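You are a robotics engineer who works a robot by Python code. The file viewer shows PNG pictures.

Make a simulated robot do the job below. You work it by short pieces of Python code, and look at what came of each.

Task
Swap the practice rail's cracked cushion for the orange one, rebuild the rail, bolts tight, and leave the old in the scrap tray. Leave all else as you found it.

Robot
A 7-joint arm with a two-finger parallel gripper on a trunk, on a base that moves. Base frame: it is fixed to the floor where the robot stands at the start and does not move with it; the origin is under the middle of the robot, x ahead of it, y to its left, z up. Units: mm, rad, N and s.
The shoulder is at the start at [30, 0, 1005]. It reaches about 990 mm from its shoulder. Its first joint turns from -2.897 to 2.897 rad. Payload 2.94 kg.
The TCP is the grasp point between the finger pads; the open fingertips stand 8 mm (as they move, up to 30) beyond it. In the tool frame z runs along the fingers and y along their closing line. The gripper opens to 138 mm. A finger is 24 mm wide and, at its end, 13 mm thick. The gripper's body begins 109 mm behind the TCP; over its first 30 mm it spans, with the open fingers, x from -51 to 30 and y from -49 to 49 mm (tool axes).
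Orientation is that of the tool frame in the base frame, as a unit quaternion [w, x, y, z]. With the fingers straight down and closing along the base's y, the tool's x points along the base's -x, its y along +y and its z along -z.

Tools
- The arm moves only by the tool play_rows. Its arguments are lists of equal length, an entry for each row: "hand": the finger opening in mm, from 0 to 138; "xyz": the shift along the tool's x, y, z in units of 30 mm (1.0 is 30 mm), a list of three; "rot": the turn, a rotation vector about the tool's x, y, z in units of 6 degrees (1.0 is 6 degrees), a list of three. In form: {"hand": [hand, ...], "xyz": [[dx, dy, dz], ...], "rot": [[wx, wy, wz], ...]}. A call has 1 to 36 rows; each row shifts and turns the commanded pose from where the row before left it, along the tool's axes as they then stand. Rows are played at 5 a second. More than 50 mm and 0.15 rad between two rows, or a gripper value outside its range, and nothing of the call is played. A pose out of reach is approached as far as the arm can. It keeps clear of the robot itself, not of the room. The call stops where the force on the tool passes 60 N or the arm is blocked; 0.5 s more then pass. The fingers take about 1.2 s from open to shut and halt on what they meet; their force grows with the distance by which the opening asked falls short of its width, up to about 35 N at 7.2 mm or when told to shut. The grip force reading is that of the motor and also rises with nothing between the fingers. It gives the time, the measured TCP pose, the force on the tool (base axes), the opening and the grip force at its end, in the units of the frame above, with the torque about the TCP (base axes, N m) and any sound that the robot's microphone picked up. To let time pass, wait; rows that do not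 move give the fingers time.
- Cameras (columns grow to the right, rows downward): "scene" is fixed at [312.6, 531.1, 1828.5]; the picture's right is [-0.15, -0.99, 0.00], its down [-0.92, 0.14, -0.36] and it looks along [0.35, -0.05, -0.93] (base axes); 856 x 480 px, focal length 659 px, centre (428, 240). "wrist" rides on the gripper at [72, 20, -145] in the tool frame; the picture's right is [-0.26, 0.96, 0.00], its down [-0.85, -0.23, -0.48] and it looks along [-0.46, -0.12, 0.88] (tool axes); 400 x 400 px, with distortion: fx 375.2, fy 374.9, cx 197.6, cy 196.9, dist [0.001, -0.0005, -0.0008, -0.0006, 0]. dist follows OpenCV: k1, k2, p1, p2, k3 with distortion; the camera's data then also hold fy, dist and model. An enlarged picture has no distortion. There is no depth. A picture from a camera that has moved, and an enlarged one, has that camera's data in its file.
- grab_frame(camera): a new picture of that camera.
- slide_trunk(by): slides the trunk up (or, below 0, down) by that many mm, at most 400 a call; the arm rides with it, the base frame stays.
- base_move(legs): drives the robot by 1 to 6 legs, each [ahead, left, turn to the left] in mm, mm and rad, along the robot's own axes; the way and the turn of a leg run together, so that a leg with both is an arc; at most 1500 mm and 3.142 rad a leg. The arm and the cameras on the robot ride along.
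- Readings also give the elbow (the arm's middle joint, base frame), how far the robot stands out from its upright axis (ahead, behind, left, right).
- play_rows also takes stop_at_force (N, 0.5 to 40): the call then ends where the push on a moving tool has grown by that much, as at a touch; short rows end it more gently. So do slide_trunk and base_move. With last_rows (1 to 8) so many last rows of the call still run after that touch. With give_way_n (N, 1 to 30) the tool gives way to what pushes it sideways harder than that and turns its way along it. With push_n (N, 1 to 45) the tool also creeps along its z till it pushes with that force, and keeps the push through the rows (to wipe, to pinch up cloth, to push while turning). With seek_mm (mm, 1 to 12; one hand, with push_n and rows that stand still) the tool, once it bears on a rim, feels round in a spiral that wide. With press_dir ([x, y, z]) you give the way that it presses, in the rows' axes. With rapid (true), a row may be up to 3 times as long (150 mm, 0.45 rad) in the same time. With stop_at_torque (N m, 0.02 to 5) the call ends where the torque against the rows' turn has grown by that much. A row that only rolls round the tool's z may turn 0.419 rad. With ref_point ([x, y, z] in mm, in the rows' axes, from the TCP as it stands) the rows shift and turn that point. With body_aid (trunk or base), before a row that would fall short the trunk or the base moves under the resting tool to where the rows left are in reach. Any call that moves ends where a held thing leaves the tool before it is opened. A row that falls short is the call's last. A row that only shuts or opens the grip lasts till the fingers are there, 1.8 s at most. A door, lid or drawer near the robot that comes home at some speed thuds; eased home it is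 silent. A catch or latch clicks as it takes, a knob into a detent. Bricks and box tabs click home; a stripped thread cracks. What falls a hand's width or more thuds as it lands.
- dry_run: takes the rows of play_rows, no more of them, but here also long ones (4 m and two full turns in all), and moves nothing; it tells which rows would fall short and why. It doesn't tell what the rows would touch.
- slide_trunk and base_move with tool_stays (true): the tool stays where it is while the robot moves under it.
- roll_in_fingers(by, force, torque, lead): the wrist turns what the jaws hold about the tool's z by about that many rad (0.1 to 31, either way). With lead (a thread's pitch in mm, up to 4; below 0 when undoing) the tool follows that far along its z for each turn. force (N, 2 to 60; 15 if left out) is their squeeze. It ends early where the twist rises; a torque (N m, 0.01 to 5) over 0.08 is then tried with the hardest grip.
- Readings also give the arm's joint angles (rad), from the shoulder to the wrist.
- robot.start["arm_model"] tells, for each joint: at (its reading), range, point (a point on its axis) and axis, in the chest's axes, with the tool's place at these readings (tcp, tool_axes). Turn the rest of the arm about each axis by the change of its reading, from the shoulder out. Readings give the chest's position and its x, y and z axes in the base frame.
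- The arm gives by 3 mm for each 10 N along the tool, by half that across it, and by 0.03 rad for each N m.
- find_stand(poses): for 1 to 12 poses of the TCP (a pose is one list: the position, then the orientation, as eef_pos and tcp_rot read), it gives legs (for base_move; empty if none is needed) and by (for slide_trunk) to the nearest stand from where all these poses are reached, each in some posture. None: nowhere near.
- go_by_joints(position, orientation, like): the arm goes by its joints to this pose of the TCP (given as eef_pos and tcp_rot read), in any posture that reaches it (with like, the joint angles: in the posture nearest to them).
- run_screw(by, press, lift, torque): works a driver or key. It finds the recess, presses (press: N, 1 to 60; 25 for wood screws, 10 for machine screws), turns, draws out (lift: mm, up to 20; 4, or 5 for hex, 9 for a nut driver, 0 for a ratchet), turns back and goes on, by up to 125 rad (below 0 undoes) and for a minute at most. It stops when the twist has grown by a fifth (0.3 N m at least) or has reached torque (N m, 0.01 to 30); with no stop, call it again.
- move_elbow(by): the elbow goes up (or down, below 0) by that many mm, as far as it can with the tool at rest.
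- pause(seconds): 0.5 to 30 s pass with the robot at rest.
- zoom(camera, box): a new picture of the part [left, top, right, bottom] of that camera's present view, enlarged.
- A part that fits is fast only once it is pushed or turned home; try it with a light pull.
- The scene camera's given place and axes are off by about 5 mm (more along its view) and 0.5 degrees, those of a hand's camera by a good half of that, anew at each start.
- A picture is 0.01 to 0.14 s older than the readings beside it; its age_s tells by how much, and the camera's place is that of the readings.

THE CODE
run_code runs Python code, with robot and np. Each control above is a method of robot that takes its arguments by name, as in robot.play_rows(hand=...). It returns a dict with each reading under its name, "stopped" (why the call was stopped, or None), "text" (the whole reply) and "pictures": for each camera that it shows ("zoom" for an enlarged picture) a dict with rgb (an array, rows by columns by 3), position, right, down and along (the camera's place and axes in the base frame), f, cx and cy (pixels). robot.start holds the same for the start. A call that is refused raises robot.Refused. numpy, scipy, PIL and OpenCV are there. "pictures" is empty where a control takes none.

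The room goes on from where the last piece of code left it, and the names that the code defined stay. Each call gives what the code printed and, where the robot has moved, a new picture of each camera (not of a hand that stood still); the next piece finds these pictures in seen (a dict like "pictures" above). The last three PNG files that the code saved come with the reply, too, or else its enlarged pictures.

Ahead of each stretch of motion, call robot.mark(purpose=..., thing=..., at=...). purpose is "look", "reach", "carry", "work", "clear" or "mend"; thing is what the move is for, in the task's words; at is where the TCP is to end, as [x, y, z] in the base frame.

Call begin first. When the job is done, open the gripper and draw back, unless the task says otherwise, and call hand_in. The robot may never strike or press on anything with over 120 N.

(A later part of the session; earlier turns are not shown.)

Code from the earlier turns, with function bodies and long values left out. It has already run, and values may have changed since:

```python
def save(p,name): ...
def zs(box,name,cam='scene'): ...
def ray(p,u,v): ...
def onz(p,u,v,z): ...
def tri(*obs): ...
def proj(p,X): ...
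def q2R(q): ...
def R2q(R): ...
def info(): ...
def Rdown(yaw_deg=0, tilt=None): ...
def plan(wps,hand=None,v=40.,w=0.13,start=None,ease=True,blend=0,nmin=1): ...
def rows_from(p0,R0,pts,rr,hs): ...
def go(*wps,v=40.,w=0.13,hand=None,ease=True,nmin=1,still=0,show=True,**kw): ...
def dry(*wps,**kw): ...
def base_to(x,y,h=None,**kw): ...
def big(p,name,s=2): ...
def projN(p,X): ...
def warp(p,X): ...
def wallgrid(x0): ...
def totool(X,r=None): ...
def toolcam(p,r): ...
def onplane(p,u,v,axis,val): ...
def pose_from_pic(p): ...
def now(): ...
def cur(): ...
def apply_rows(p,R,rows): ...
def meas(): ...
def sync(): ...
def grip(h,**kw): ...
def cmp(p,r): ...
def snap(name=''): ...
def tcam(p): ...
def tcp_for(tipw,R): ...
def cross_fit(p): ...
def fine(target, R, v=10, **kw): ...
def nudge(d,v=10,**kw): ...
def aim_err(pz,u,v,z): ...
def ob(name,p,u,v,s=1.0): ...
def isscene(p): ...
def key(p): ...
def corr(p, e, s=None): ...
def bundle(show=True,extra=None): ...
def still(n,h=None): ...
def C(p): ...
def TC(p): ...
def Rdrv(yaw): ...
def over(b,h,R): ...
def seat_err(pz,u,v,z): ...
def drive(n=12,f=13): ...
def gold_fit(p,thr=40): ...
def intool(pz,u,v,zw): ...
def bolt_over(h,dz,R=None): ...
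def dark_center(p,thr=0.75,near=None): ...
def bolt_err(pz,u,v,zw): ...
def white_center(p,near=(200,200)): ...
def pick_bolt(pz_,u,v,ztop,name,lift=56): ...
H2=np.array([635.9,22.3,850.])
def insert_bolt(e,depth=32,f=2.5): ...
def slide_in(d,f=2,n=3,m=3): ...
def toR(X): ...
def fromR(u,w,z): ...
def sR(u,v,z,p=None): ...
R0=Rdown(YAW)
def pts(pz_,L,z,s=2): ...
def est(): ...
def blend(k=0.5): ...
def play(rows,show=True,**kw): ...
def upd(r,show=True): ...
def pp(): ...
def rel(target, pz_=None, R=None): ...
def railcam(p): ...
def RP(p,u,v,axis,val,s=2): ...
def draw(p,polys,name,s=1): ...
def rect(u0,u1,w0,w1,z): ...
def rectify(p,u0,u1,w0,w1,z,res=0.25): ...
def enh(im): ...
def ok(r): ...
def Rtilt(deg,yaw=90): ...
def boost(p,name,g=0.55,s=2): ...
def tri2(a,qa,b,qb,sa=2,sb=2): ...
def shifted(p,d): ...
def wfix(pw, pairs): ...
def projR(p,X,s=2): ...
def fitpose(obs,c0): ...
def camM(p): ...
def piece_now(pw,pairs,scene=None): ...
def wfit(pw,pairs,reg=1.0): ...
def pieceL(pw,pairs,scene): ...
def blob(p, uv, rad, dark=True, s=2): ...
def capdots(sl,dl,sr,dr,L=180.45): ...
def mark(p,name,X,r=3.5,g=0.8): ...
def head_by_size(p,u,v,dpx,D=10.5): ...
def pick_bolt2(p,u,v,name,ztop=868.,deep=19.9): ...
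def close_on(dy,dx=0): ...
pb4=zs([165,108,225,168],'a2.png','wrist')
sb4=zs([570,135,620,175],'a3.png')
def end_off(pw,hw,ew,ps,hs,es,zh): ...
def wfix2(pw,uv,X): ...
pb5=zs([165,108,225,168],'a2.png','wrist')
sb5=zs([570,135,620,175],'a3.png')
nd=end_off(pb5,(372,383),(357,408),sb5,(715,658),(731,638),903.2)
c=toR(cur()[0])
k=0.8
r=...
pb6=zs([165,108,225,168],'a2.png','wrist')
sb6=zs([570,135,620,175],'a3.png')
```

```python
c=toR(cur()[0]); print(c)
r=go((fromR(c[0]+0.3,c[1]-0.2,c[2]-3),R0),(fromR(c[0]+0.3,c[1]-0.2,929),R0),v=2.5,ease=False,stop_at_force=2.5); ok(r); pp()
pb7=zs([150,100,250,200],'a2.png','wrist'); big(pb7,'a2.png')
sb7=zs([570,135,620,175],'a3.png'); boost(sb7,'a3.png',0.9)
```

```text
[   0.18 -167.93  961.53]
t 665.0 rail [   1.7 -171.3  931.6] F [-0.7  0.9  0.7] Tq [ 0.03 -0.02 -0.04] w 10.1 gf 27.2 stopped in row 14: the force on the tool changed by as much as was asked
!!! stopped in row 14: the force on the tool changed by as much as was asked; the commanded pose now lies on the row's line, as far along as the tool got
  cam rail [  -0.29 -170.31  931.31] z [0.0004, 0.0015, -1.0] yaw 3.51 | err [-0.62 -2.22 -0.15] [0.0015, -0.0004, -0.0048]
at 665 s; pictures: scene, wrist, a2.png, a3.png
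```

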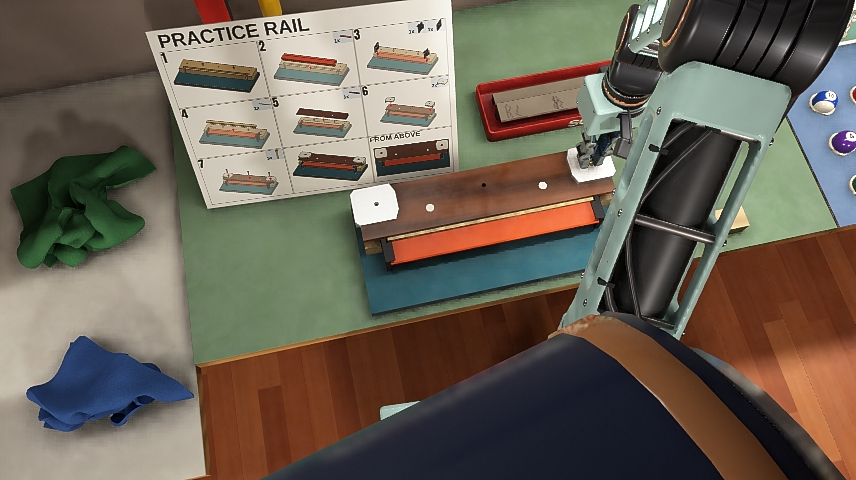

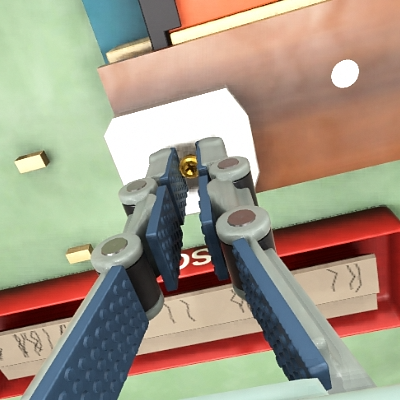

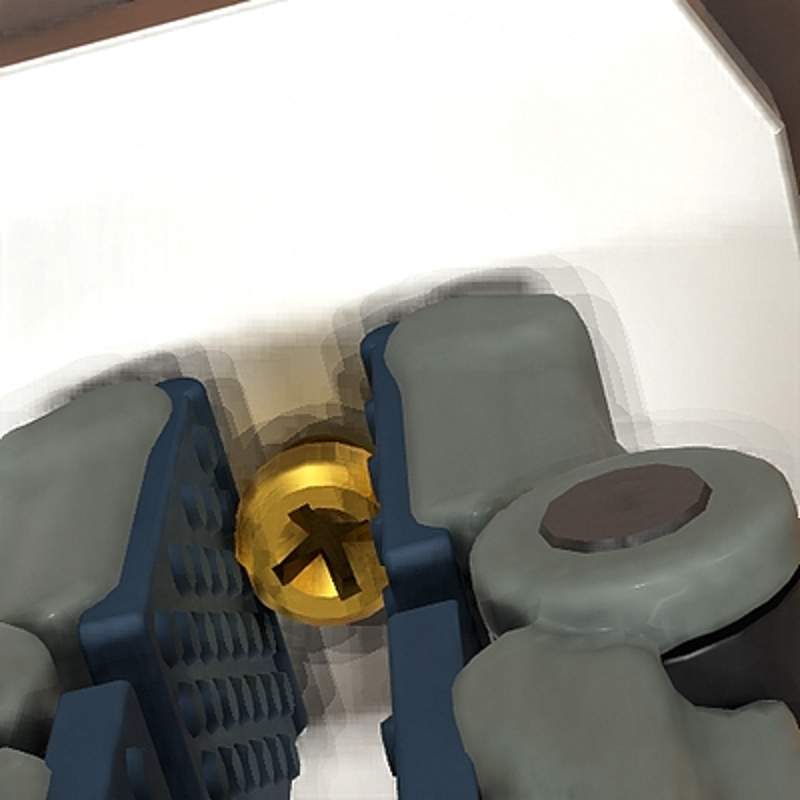

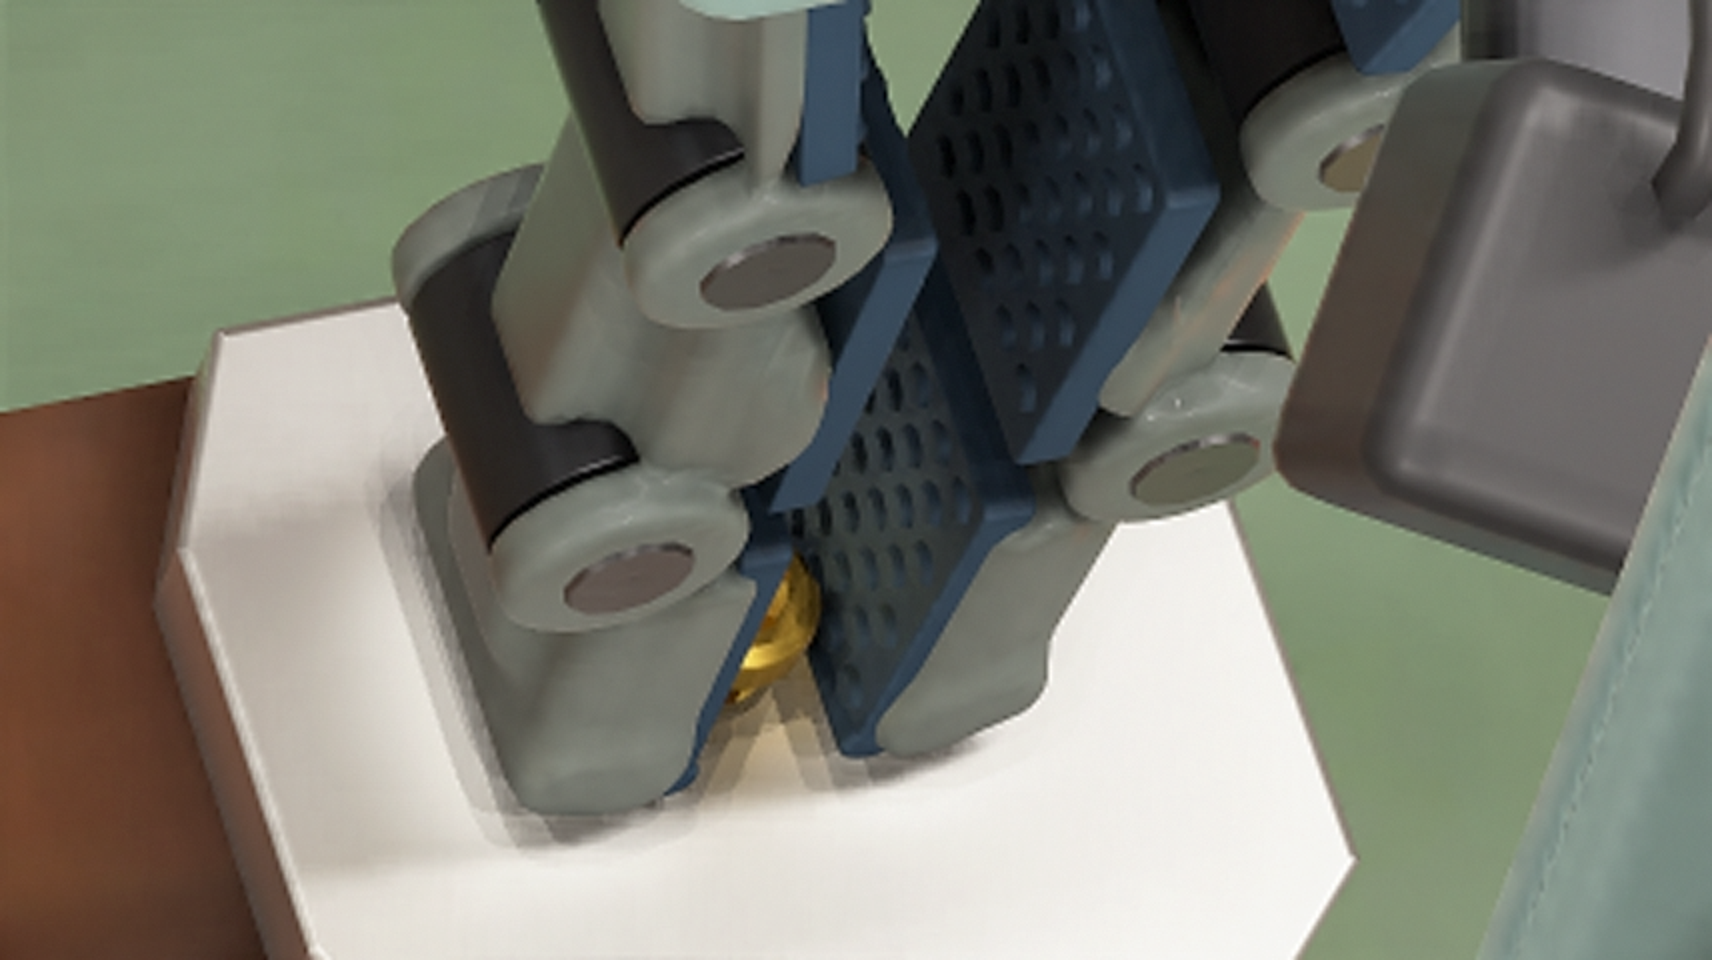

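```python
robot.mark(purpose='clear',thing='right bolt',at=fromR(0,-170,950).tolist())
r=play(dict(hand=[9,13,17,20],xyz=[[0,0,-0.3/30]]*4,rot=[[0,0,0]]*4)); ok(r)
c=toR(cur()[0])
r=go((fromR(c[0],c[1],c[2]+14),R0,21),v=8); ok(r)
pb8=zs([150,100,250,200],'a2.png','wrist'); big(pb8,'a2.png')
h2=toR(H2)
robot.mark(purpose='reach',thing='middle bolt',at=fromR(h2[0],h2[1],888).tolist())
r=go((fromR(-15,-190,952),R0,21),(fromR(h2[0]+4,h2[1]+9,930),R0,21),(fromR(h2[0]-0.3,h2[1]+2.3,917),R0,21),(fromR(h2[0]-0.3,h2[1]+2.3,903),R0,21),v=30,still=1); ok(r); pp()
pb1=zs([150,100,250,200],'a1.png','wrist'); big(pb1,'a1.png')
sb8=zs([570,140,620,180],'a3.png'); boost(sb8,'a3.png',1.0)
```

```text
t 666.2 rail [   2.  -169.5  932.3] F [ 0.2  0.  -0.5] Tq [ 0.02 -0.01  0.01] w 20.0 gf 0.0 
t 667.5 rail [   1.9 -170.9  945.4] F [ 0.2  0.3 -0.2] Tq [ 0.    0.02 -0.04] w 20.0 gf 0.0 
t 669.9 rail [-119.3 -342.1  903.7] F [0.  0.4 0.1] Tq [ 0.03  0.02 -0.01] w 20.0 gf 0.1 
  cam rail [-121.32 -343.08  902.48] z [0.0008, -0.0017, -1.0] yaw 3.57 | err [-0.02 -4.92 -0.52] [-0.0017, -0.0008, -0.0039]
at 670 s; pictures: scene, wrist, a2.png, a1.png, a3.png
```

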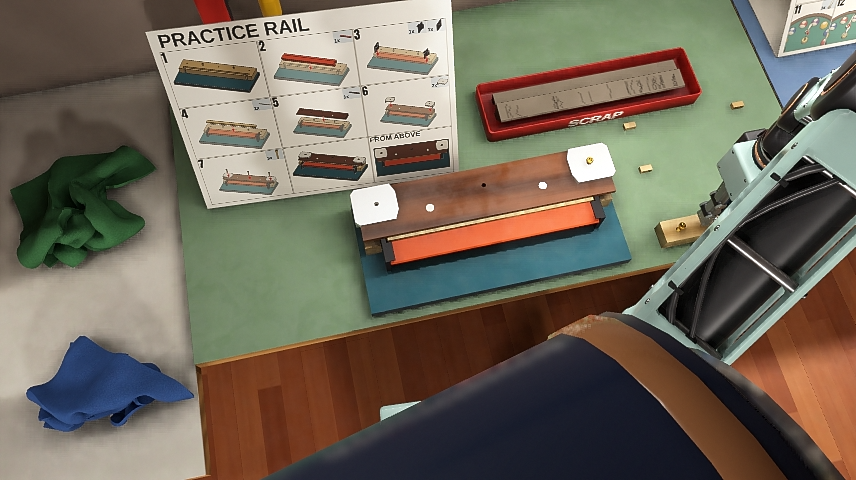

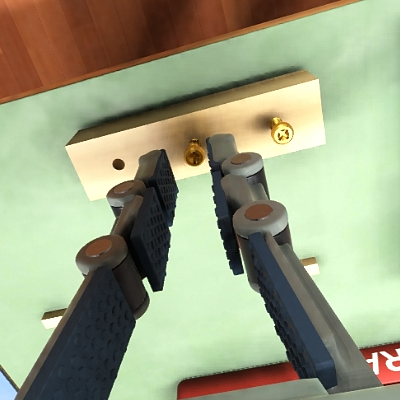

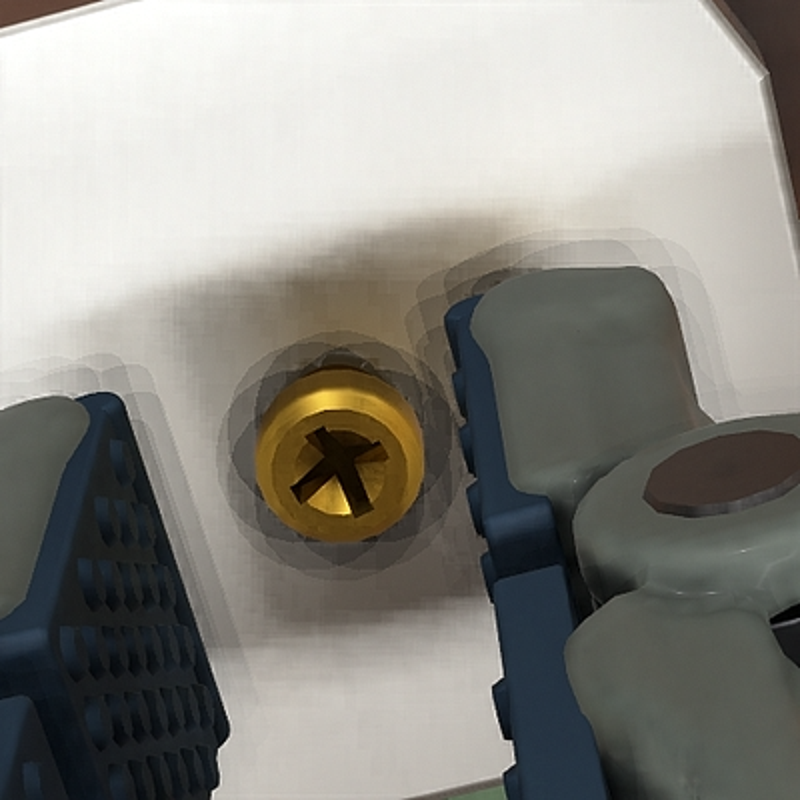

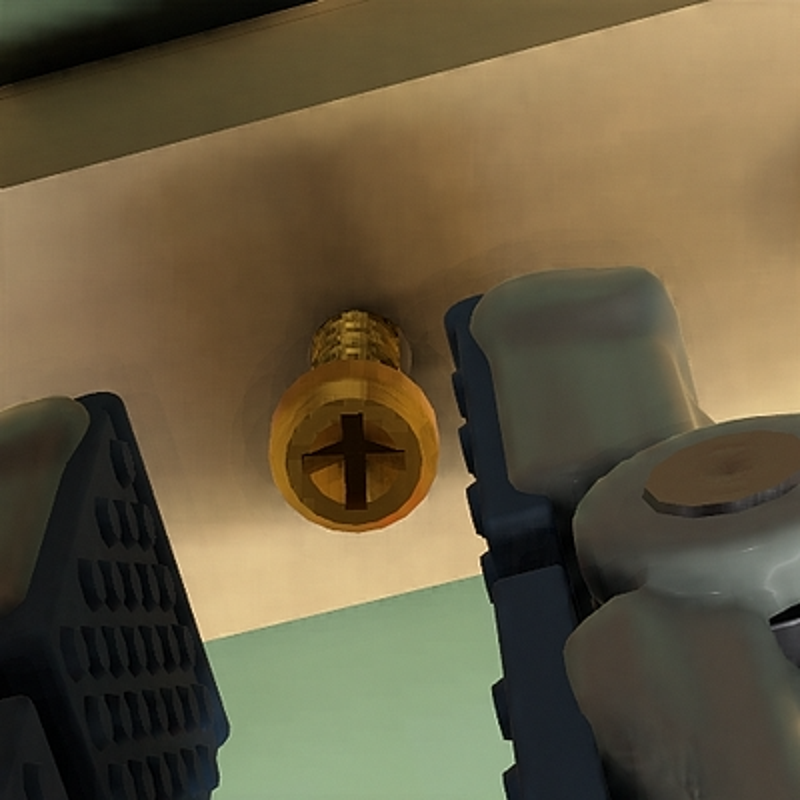

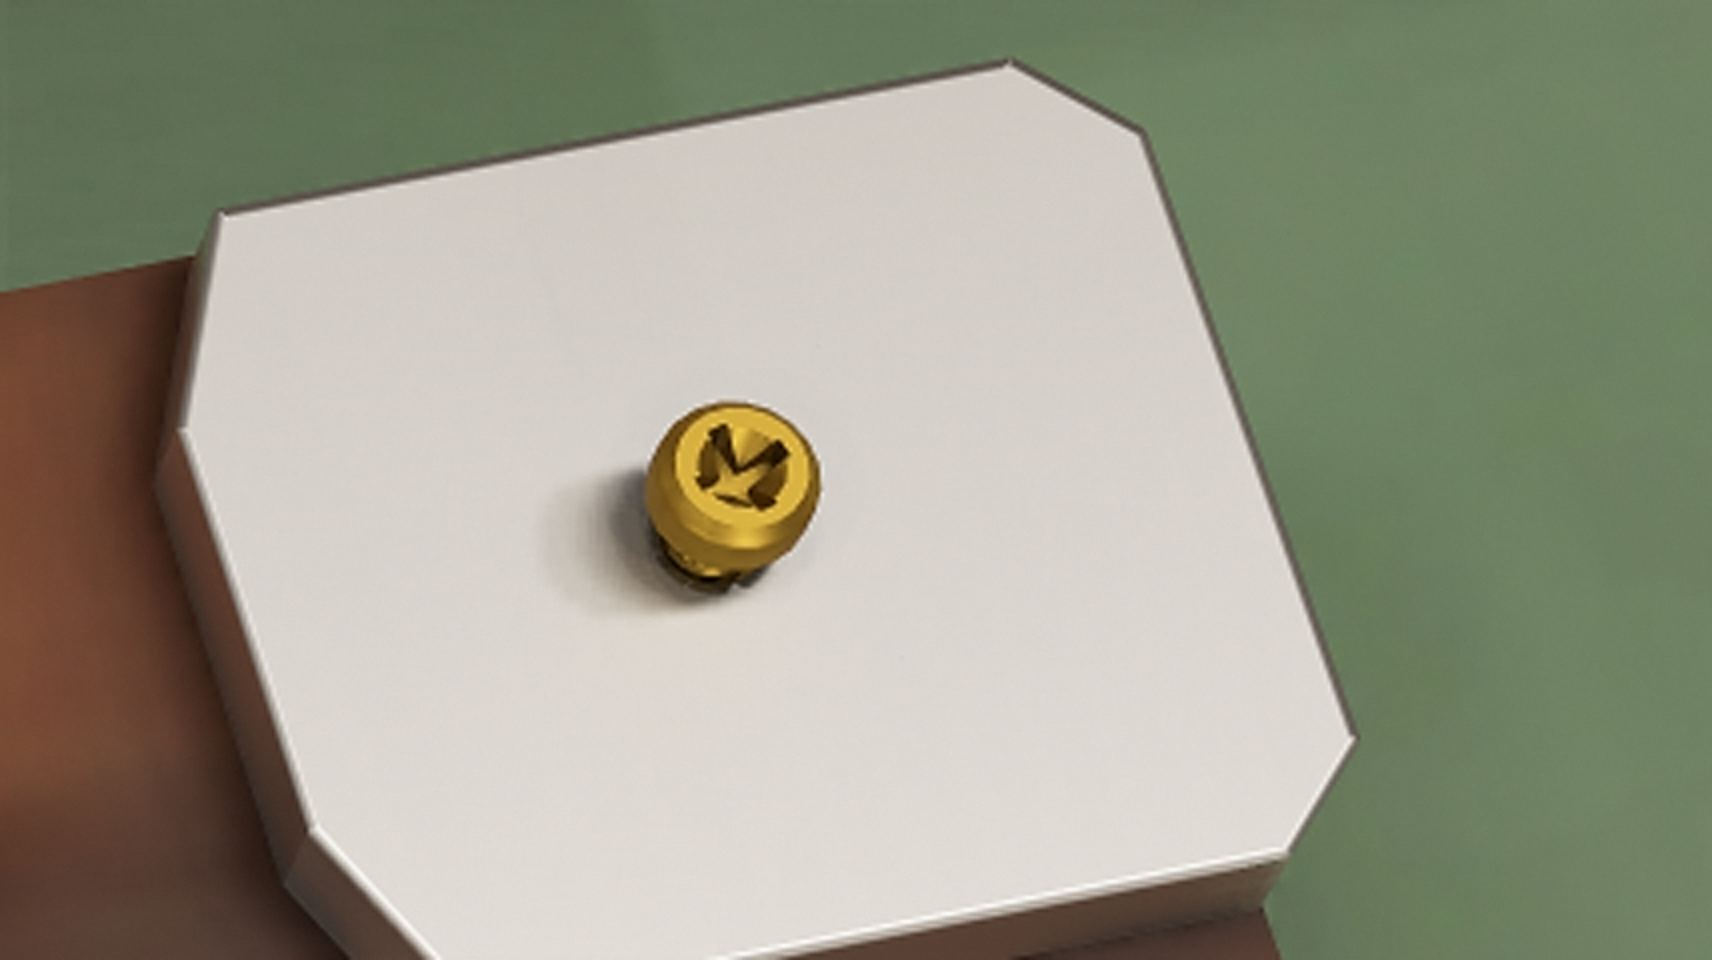

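```python
print('right head',tri2(sb8,(742,466),pb8,(339,472)),RP(sb8,742,466,'z',911.3))
r=pick_bolt2(pb1,354,462,'middle bolt'); pp()
```

```text
right head (array([  -0.16, -169.52,  914.28]), np.float64(0.48)) [   0.92 -170.69  911.3 ]
in tool [-0.07  2.07 34.48]
t 671.4 rail [-121.7 -338.5  888.1] F [-0.9 -0.3  0.5] Tq [-0.01  0.02 -0.02] w 18.0 gf 0.0 
  cam rail [-121.58 -339.87  887.65] z [0.0017, -0.0013, -1.0] yaw 3.50 | err [-0.46 -3.32 -0.77] [-0.0012, -0.0017, -0.0051]
at 671 s; pictures: scene, wrist, a1.png
```

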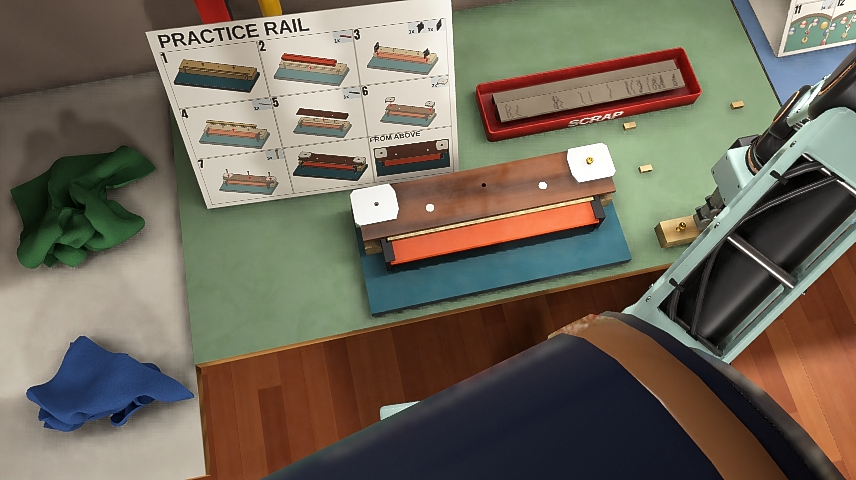

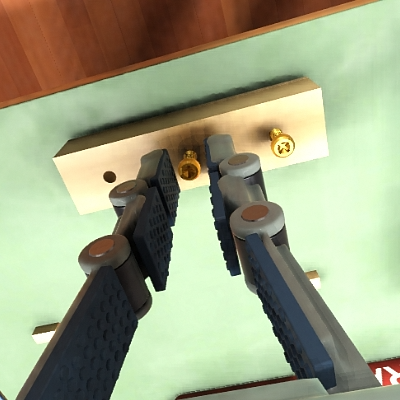

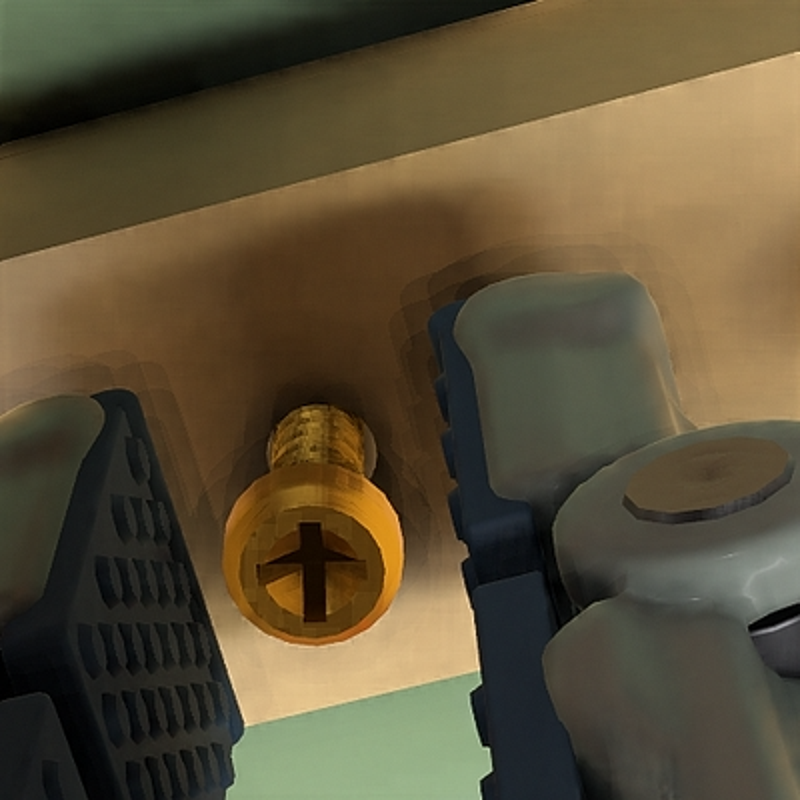

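```python
r=close_on(-0.25)
if ok(r) and 8<r['width']<12:
    robot.mark(purpose='carry',thing='middle bolt into its hole',at=fromR(0.2,0,924).tolist())
    r=nudge([0,0,30],v=5,stop_at_force=6)
    if ok(r):
        c=toR(cur()[0])
        r=go((fromR(c[0],c[1],955),R0),(fromR(-108,-318,984),R0),(fromR(-40,-60,984),R0),(fromR(-3,-8,980),R0),(fromR(-0.6,1.8,975),R0),(fromR(-0.6,1.8,964),R0),v=24,still=1); ok(r); pp()
pb4=zs([165,108,225,168],'a2.png','wrist'); big(pb4,'a2.png')
sb4=zs([460,160,510,200],'a3.png'); boost(sb4,'a3.png',0.7)
```

```text
t 672.9 rail [-120.5 -339.7  888.6] F [ 0.3 -0.2 -0.2] Tq [-0.01  0.   -0.01] w 10.8 gf 27.3 
t 674.9 rail [-119.3 -340.2  918.4] F [-0.1  0.3 -0.2] Tq [-0.02  0.01  0.  ] w 10.2 gf 27.8 
t 679.3 rail [  2.   -0.5 963.2] F [ 0.6  0.  -0.5] Tq [0.01 0.01 0.01] w 10.2 gf 26.7 
  cam rail [  1.17  -0.29 963.42] z [0.0012, 0.0042, -1.0] yaw 3.54 | err [ 1.9  -1.97 -0.58] [0.0042, -0.0012, -0.0043]
at 679 s; pictures: scene, wrist, a2.png, a3.png
```

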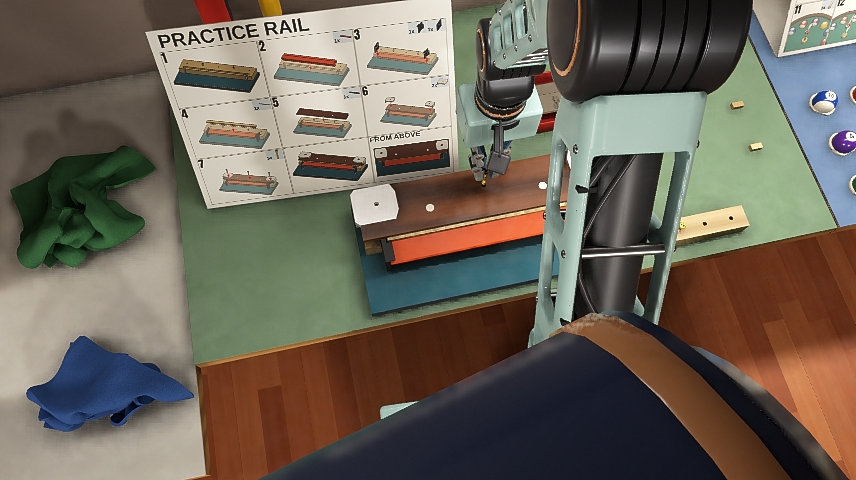

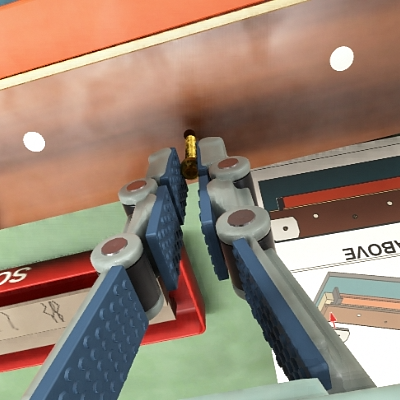

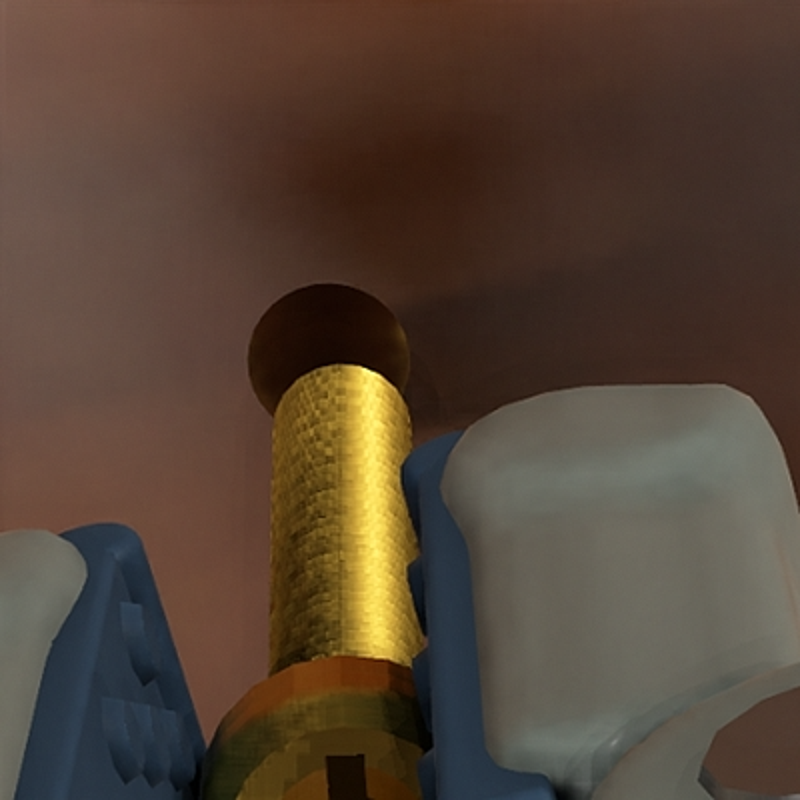

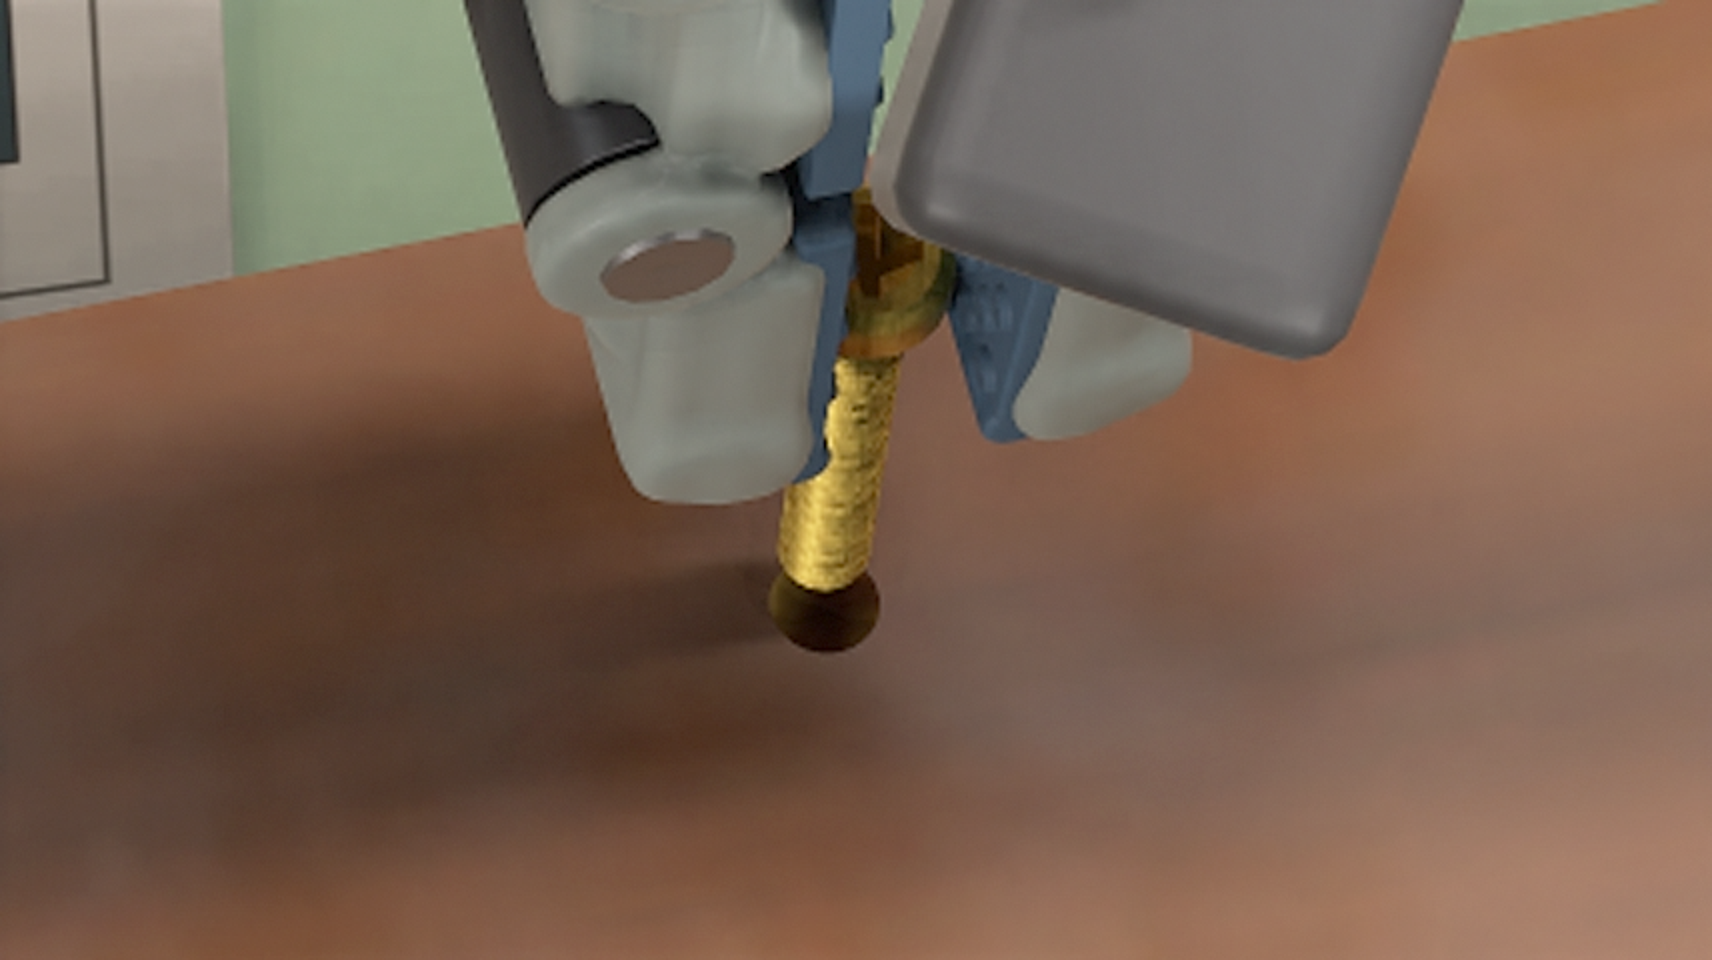

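```python
import inspect
nd=end_off(pb4,(329,356),(342,427),sb4,(824,603),(823,549),895.1)
print(nd)
print(toR(cur()[0]) if True else None)
```

```text
hole [  0.07  -0.45 895.1 ] end [  1.63  -0.26 900.19] miss 0.12 need [-1.55 -0.19 -5.09]
[-1.55 -0.19 -5.09]
[ -0.6   1.8 964. ]
at 679 s; pictures: none, as the robot has not moved
```

```python
robot.mark(purpose="carry",thing="middle bolt",at=[float(x) for x in fromR(-0.2,0,923)])
r=go((fromR(-1.75,1.65,961.2),R0),v=5,still=1)
pb5=zs([165,108,225,168],'a1.png','wrist'); boost(pb5,'a1.png')
sb5=zs([460,160,510,200],'a2.png'); boost(sb5,'a2.png')
```

```text
t 679.7 rail [  1.1  -0.9 960.3] F [-0.1 -1.  -0.3] Tq [-0.06  0.03  0.02] w 10.2 gf 27.4
at 680 s; pictures: scene, wrist, a1.png, a2.png
```

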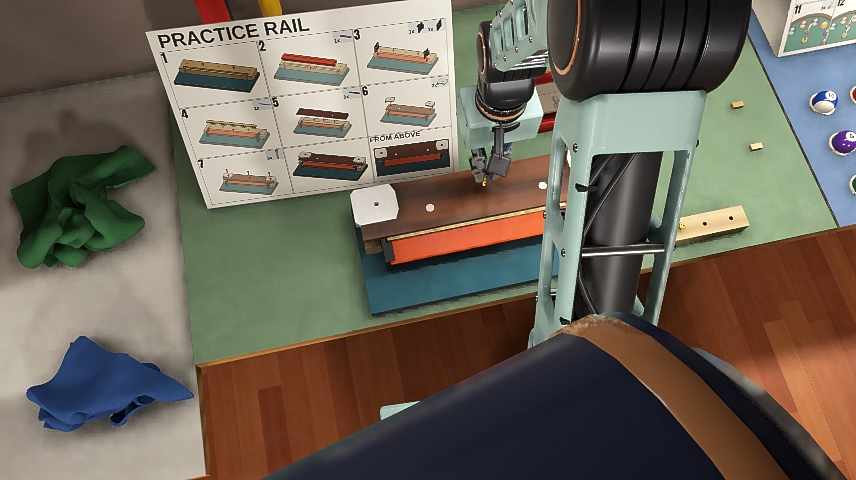

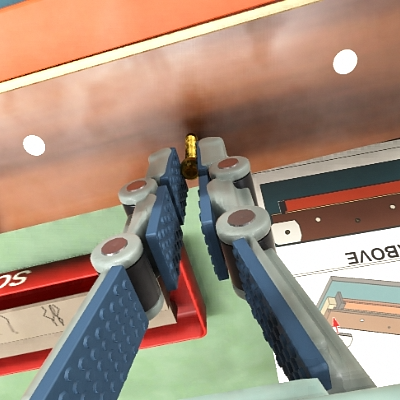

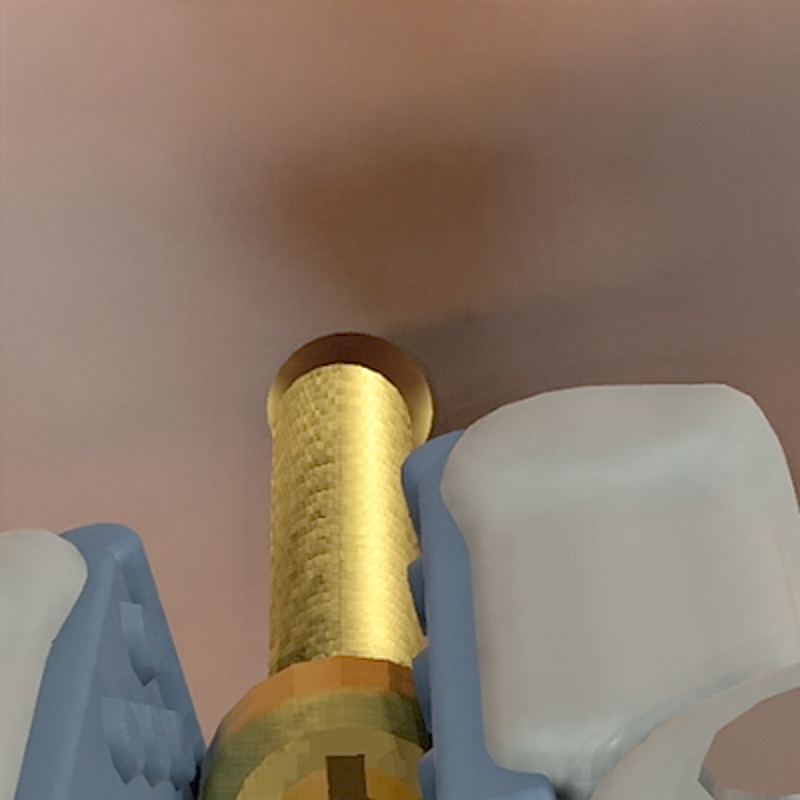

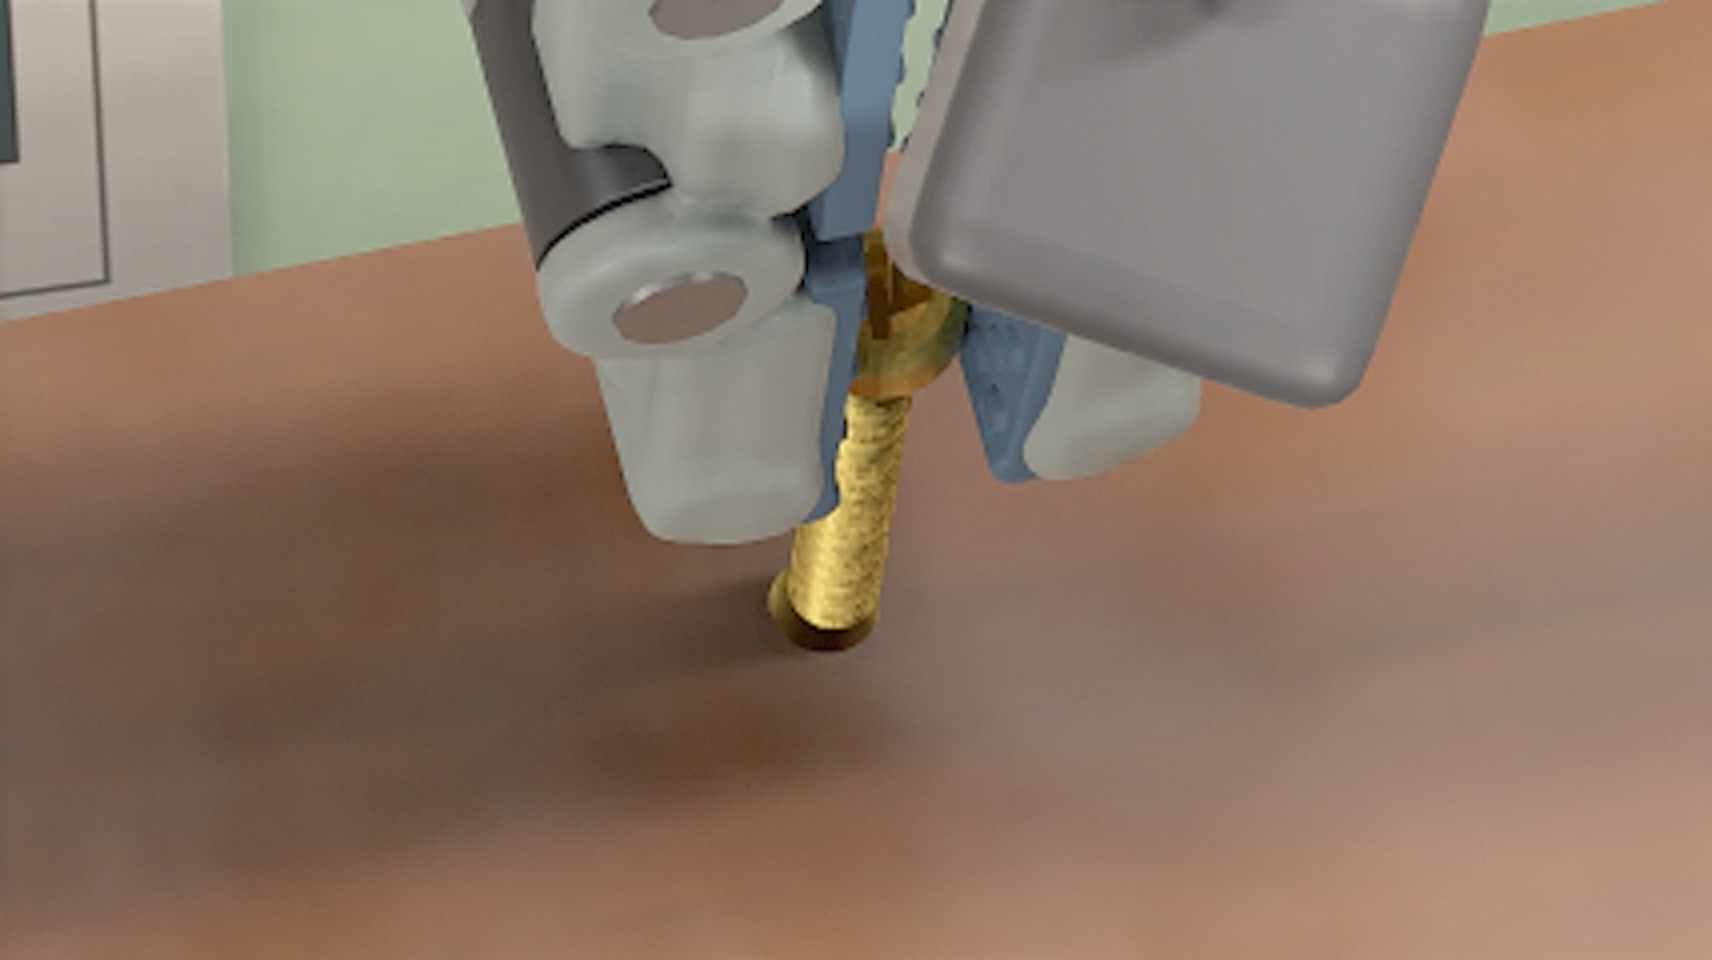

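```python
nd=end_off(pb5,(350,409),(342,427),sb5,(824,603),(833,590),895.1)
```

```text
hole [  0.07  -0.45 895.1 ] end [  0.17  -0.87 896.76] miss 0.13 need [-0.09  0.42 -1.66]
at 680 s; pictures: none, as the robot has not moved
```

```python
r=go((fromR(-1.7,2.15,960.6),R0),(fromR(-1.6,2.15,955),R0),v=1.5,ease=False,stop_at_force=2)
pb6=zs([165,108,225,168],'a1.png','wrist'); boost(pb6,'a1.png')
sb6=zs([460,160,510,200],'a2.png'); boost(sb6,'a2.png')
```

```text
t 681.0 rail [  0.2  -0.4 954.2] F [-0.2 -0.5  0.1] Tq [-0.01  0.    0.02] w 10.2 gf 27.2
at 681 s; pictures: scene, wrist, a1.png, a2.png
```

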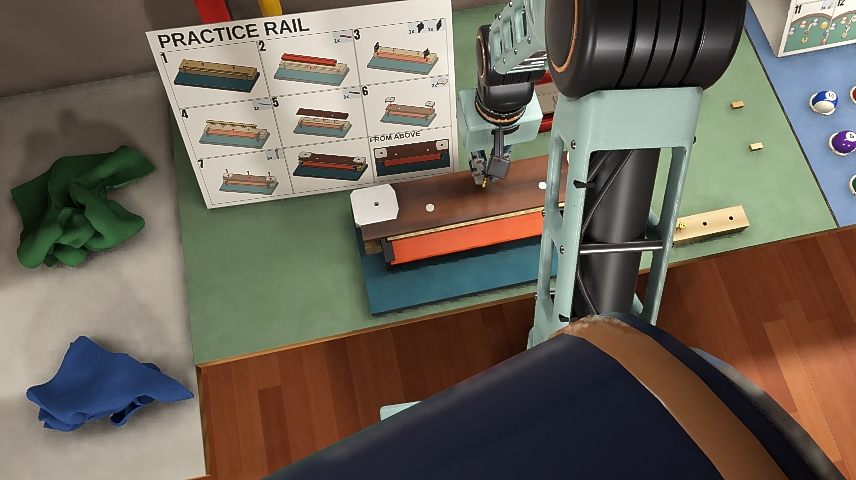

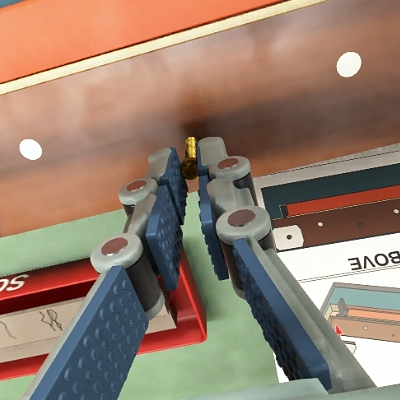

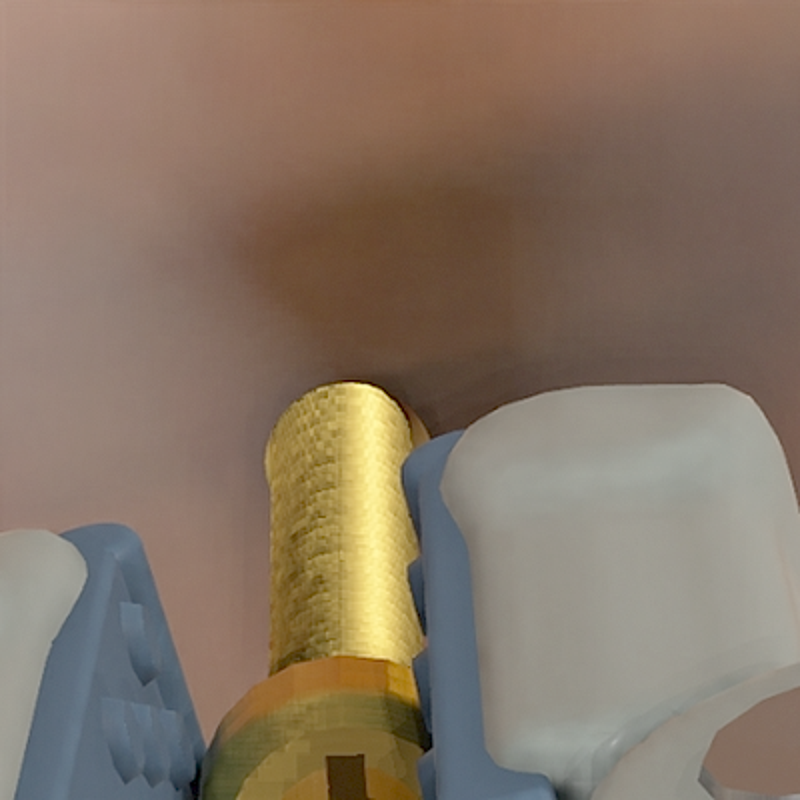

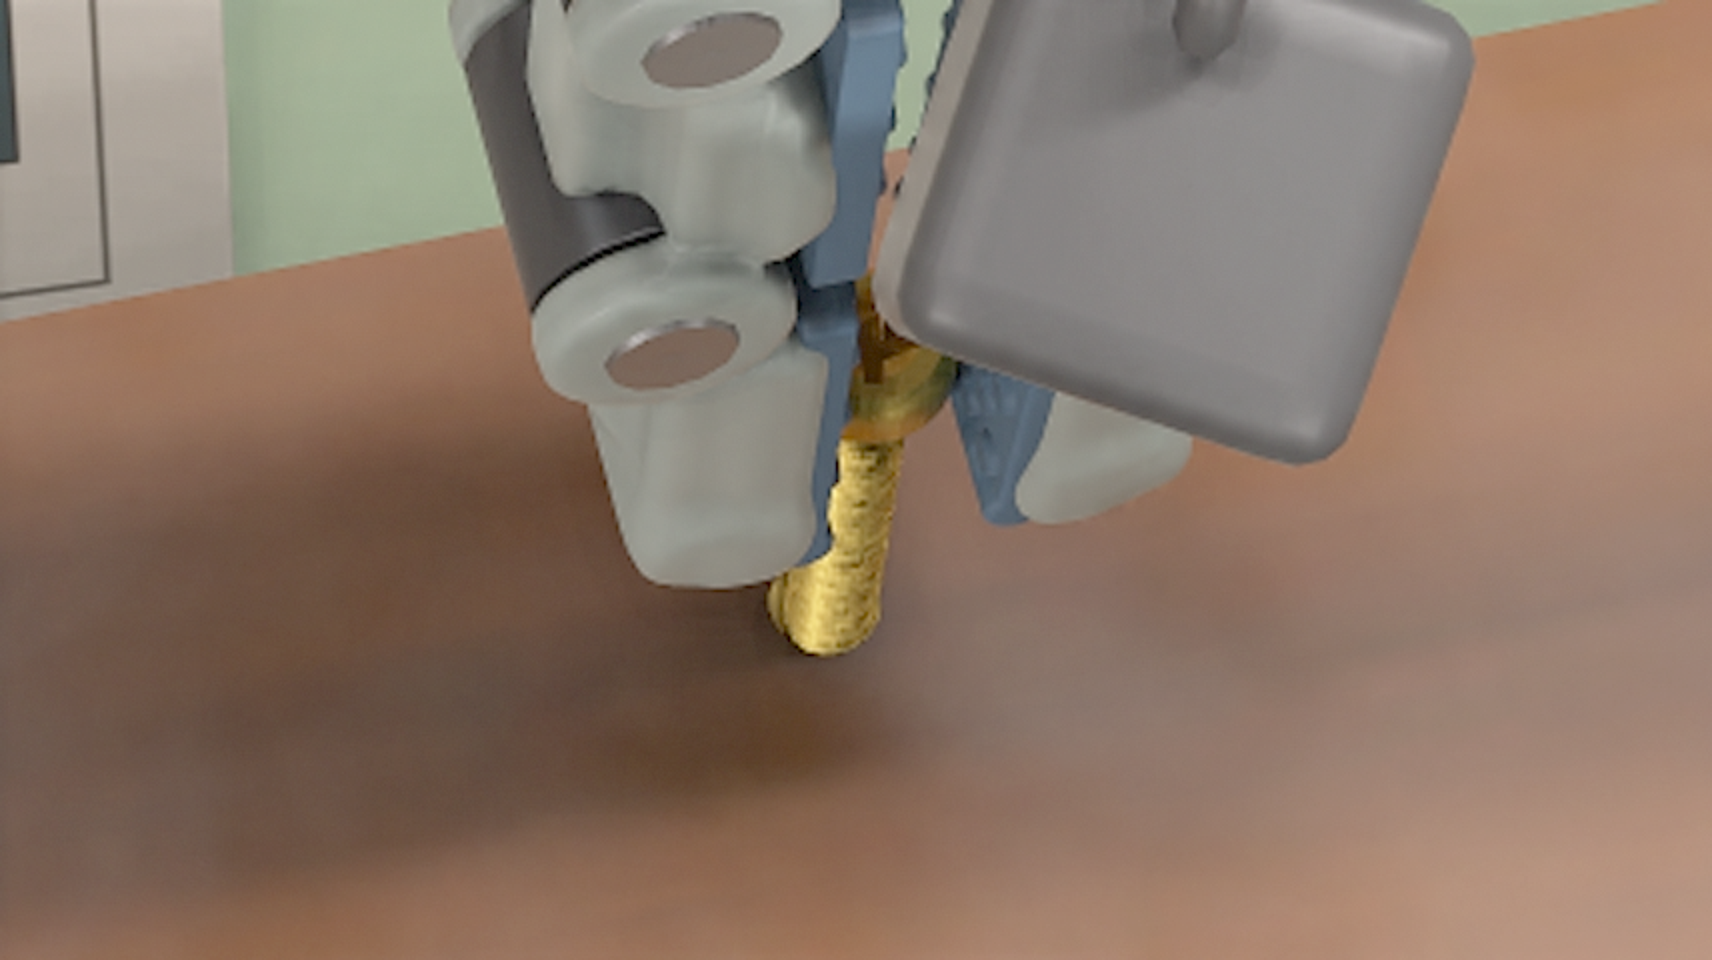

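```python
r=go((fromR(-1.2,2.3,950),R0),(fromR(-1.1,2.3,924),R0),v=2.5,ease=False,stop_at_force=2.5)
pb7=zs([165,108,225,168],'a1.png','wrist'); boost(pb7,'a1.png')
sb7=zs([460,160,510,200],'a2.png'); boost(sb7,'a2.png')
```

```text
t 684.4 rail [  0.6  -0.4 923.8] F [ 2.  -1.1  0.6] Tq [-0.03 -0.05  0.  ] w 10.2 gf 27.5 stopped in row 13: the force on the tool changed by as much as was asked
at 684 s; pictures: scene, wrist, a1.png, a2.png
```

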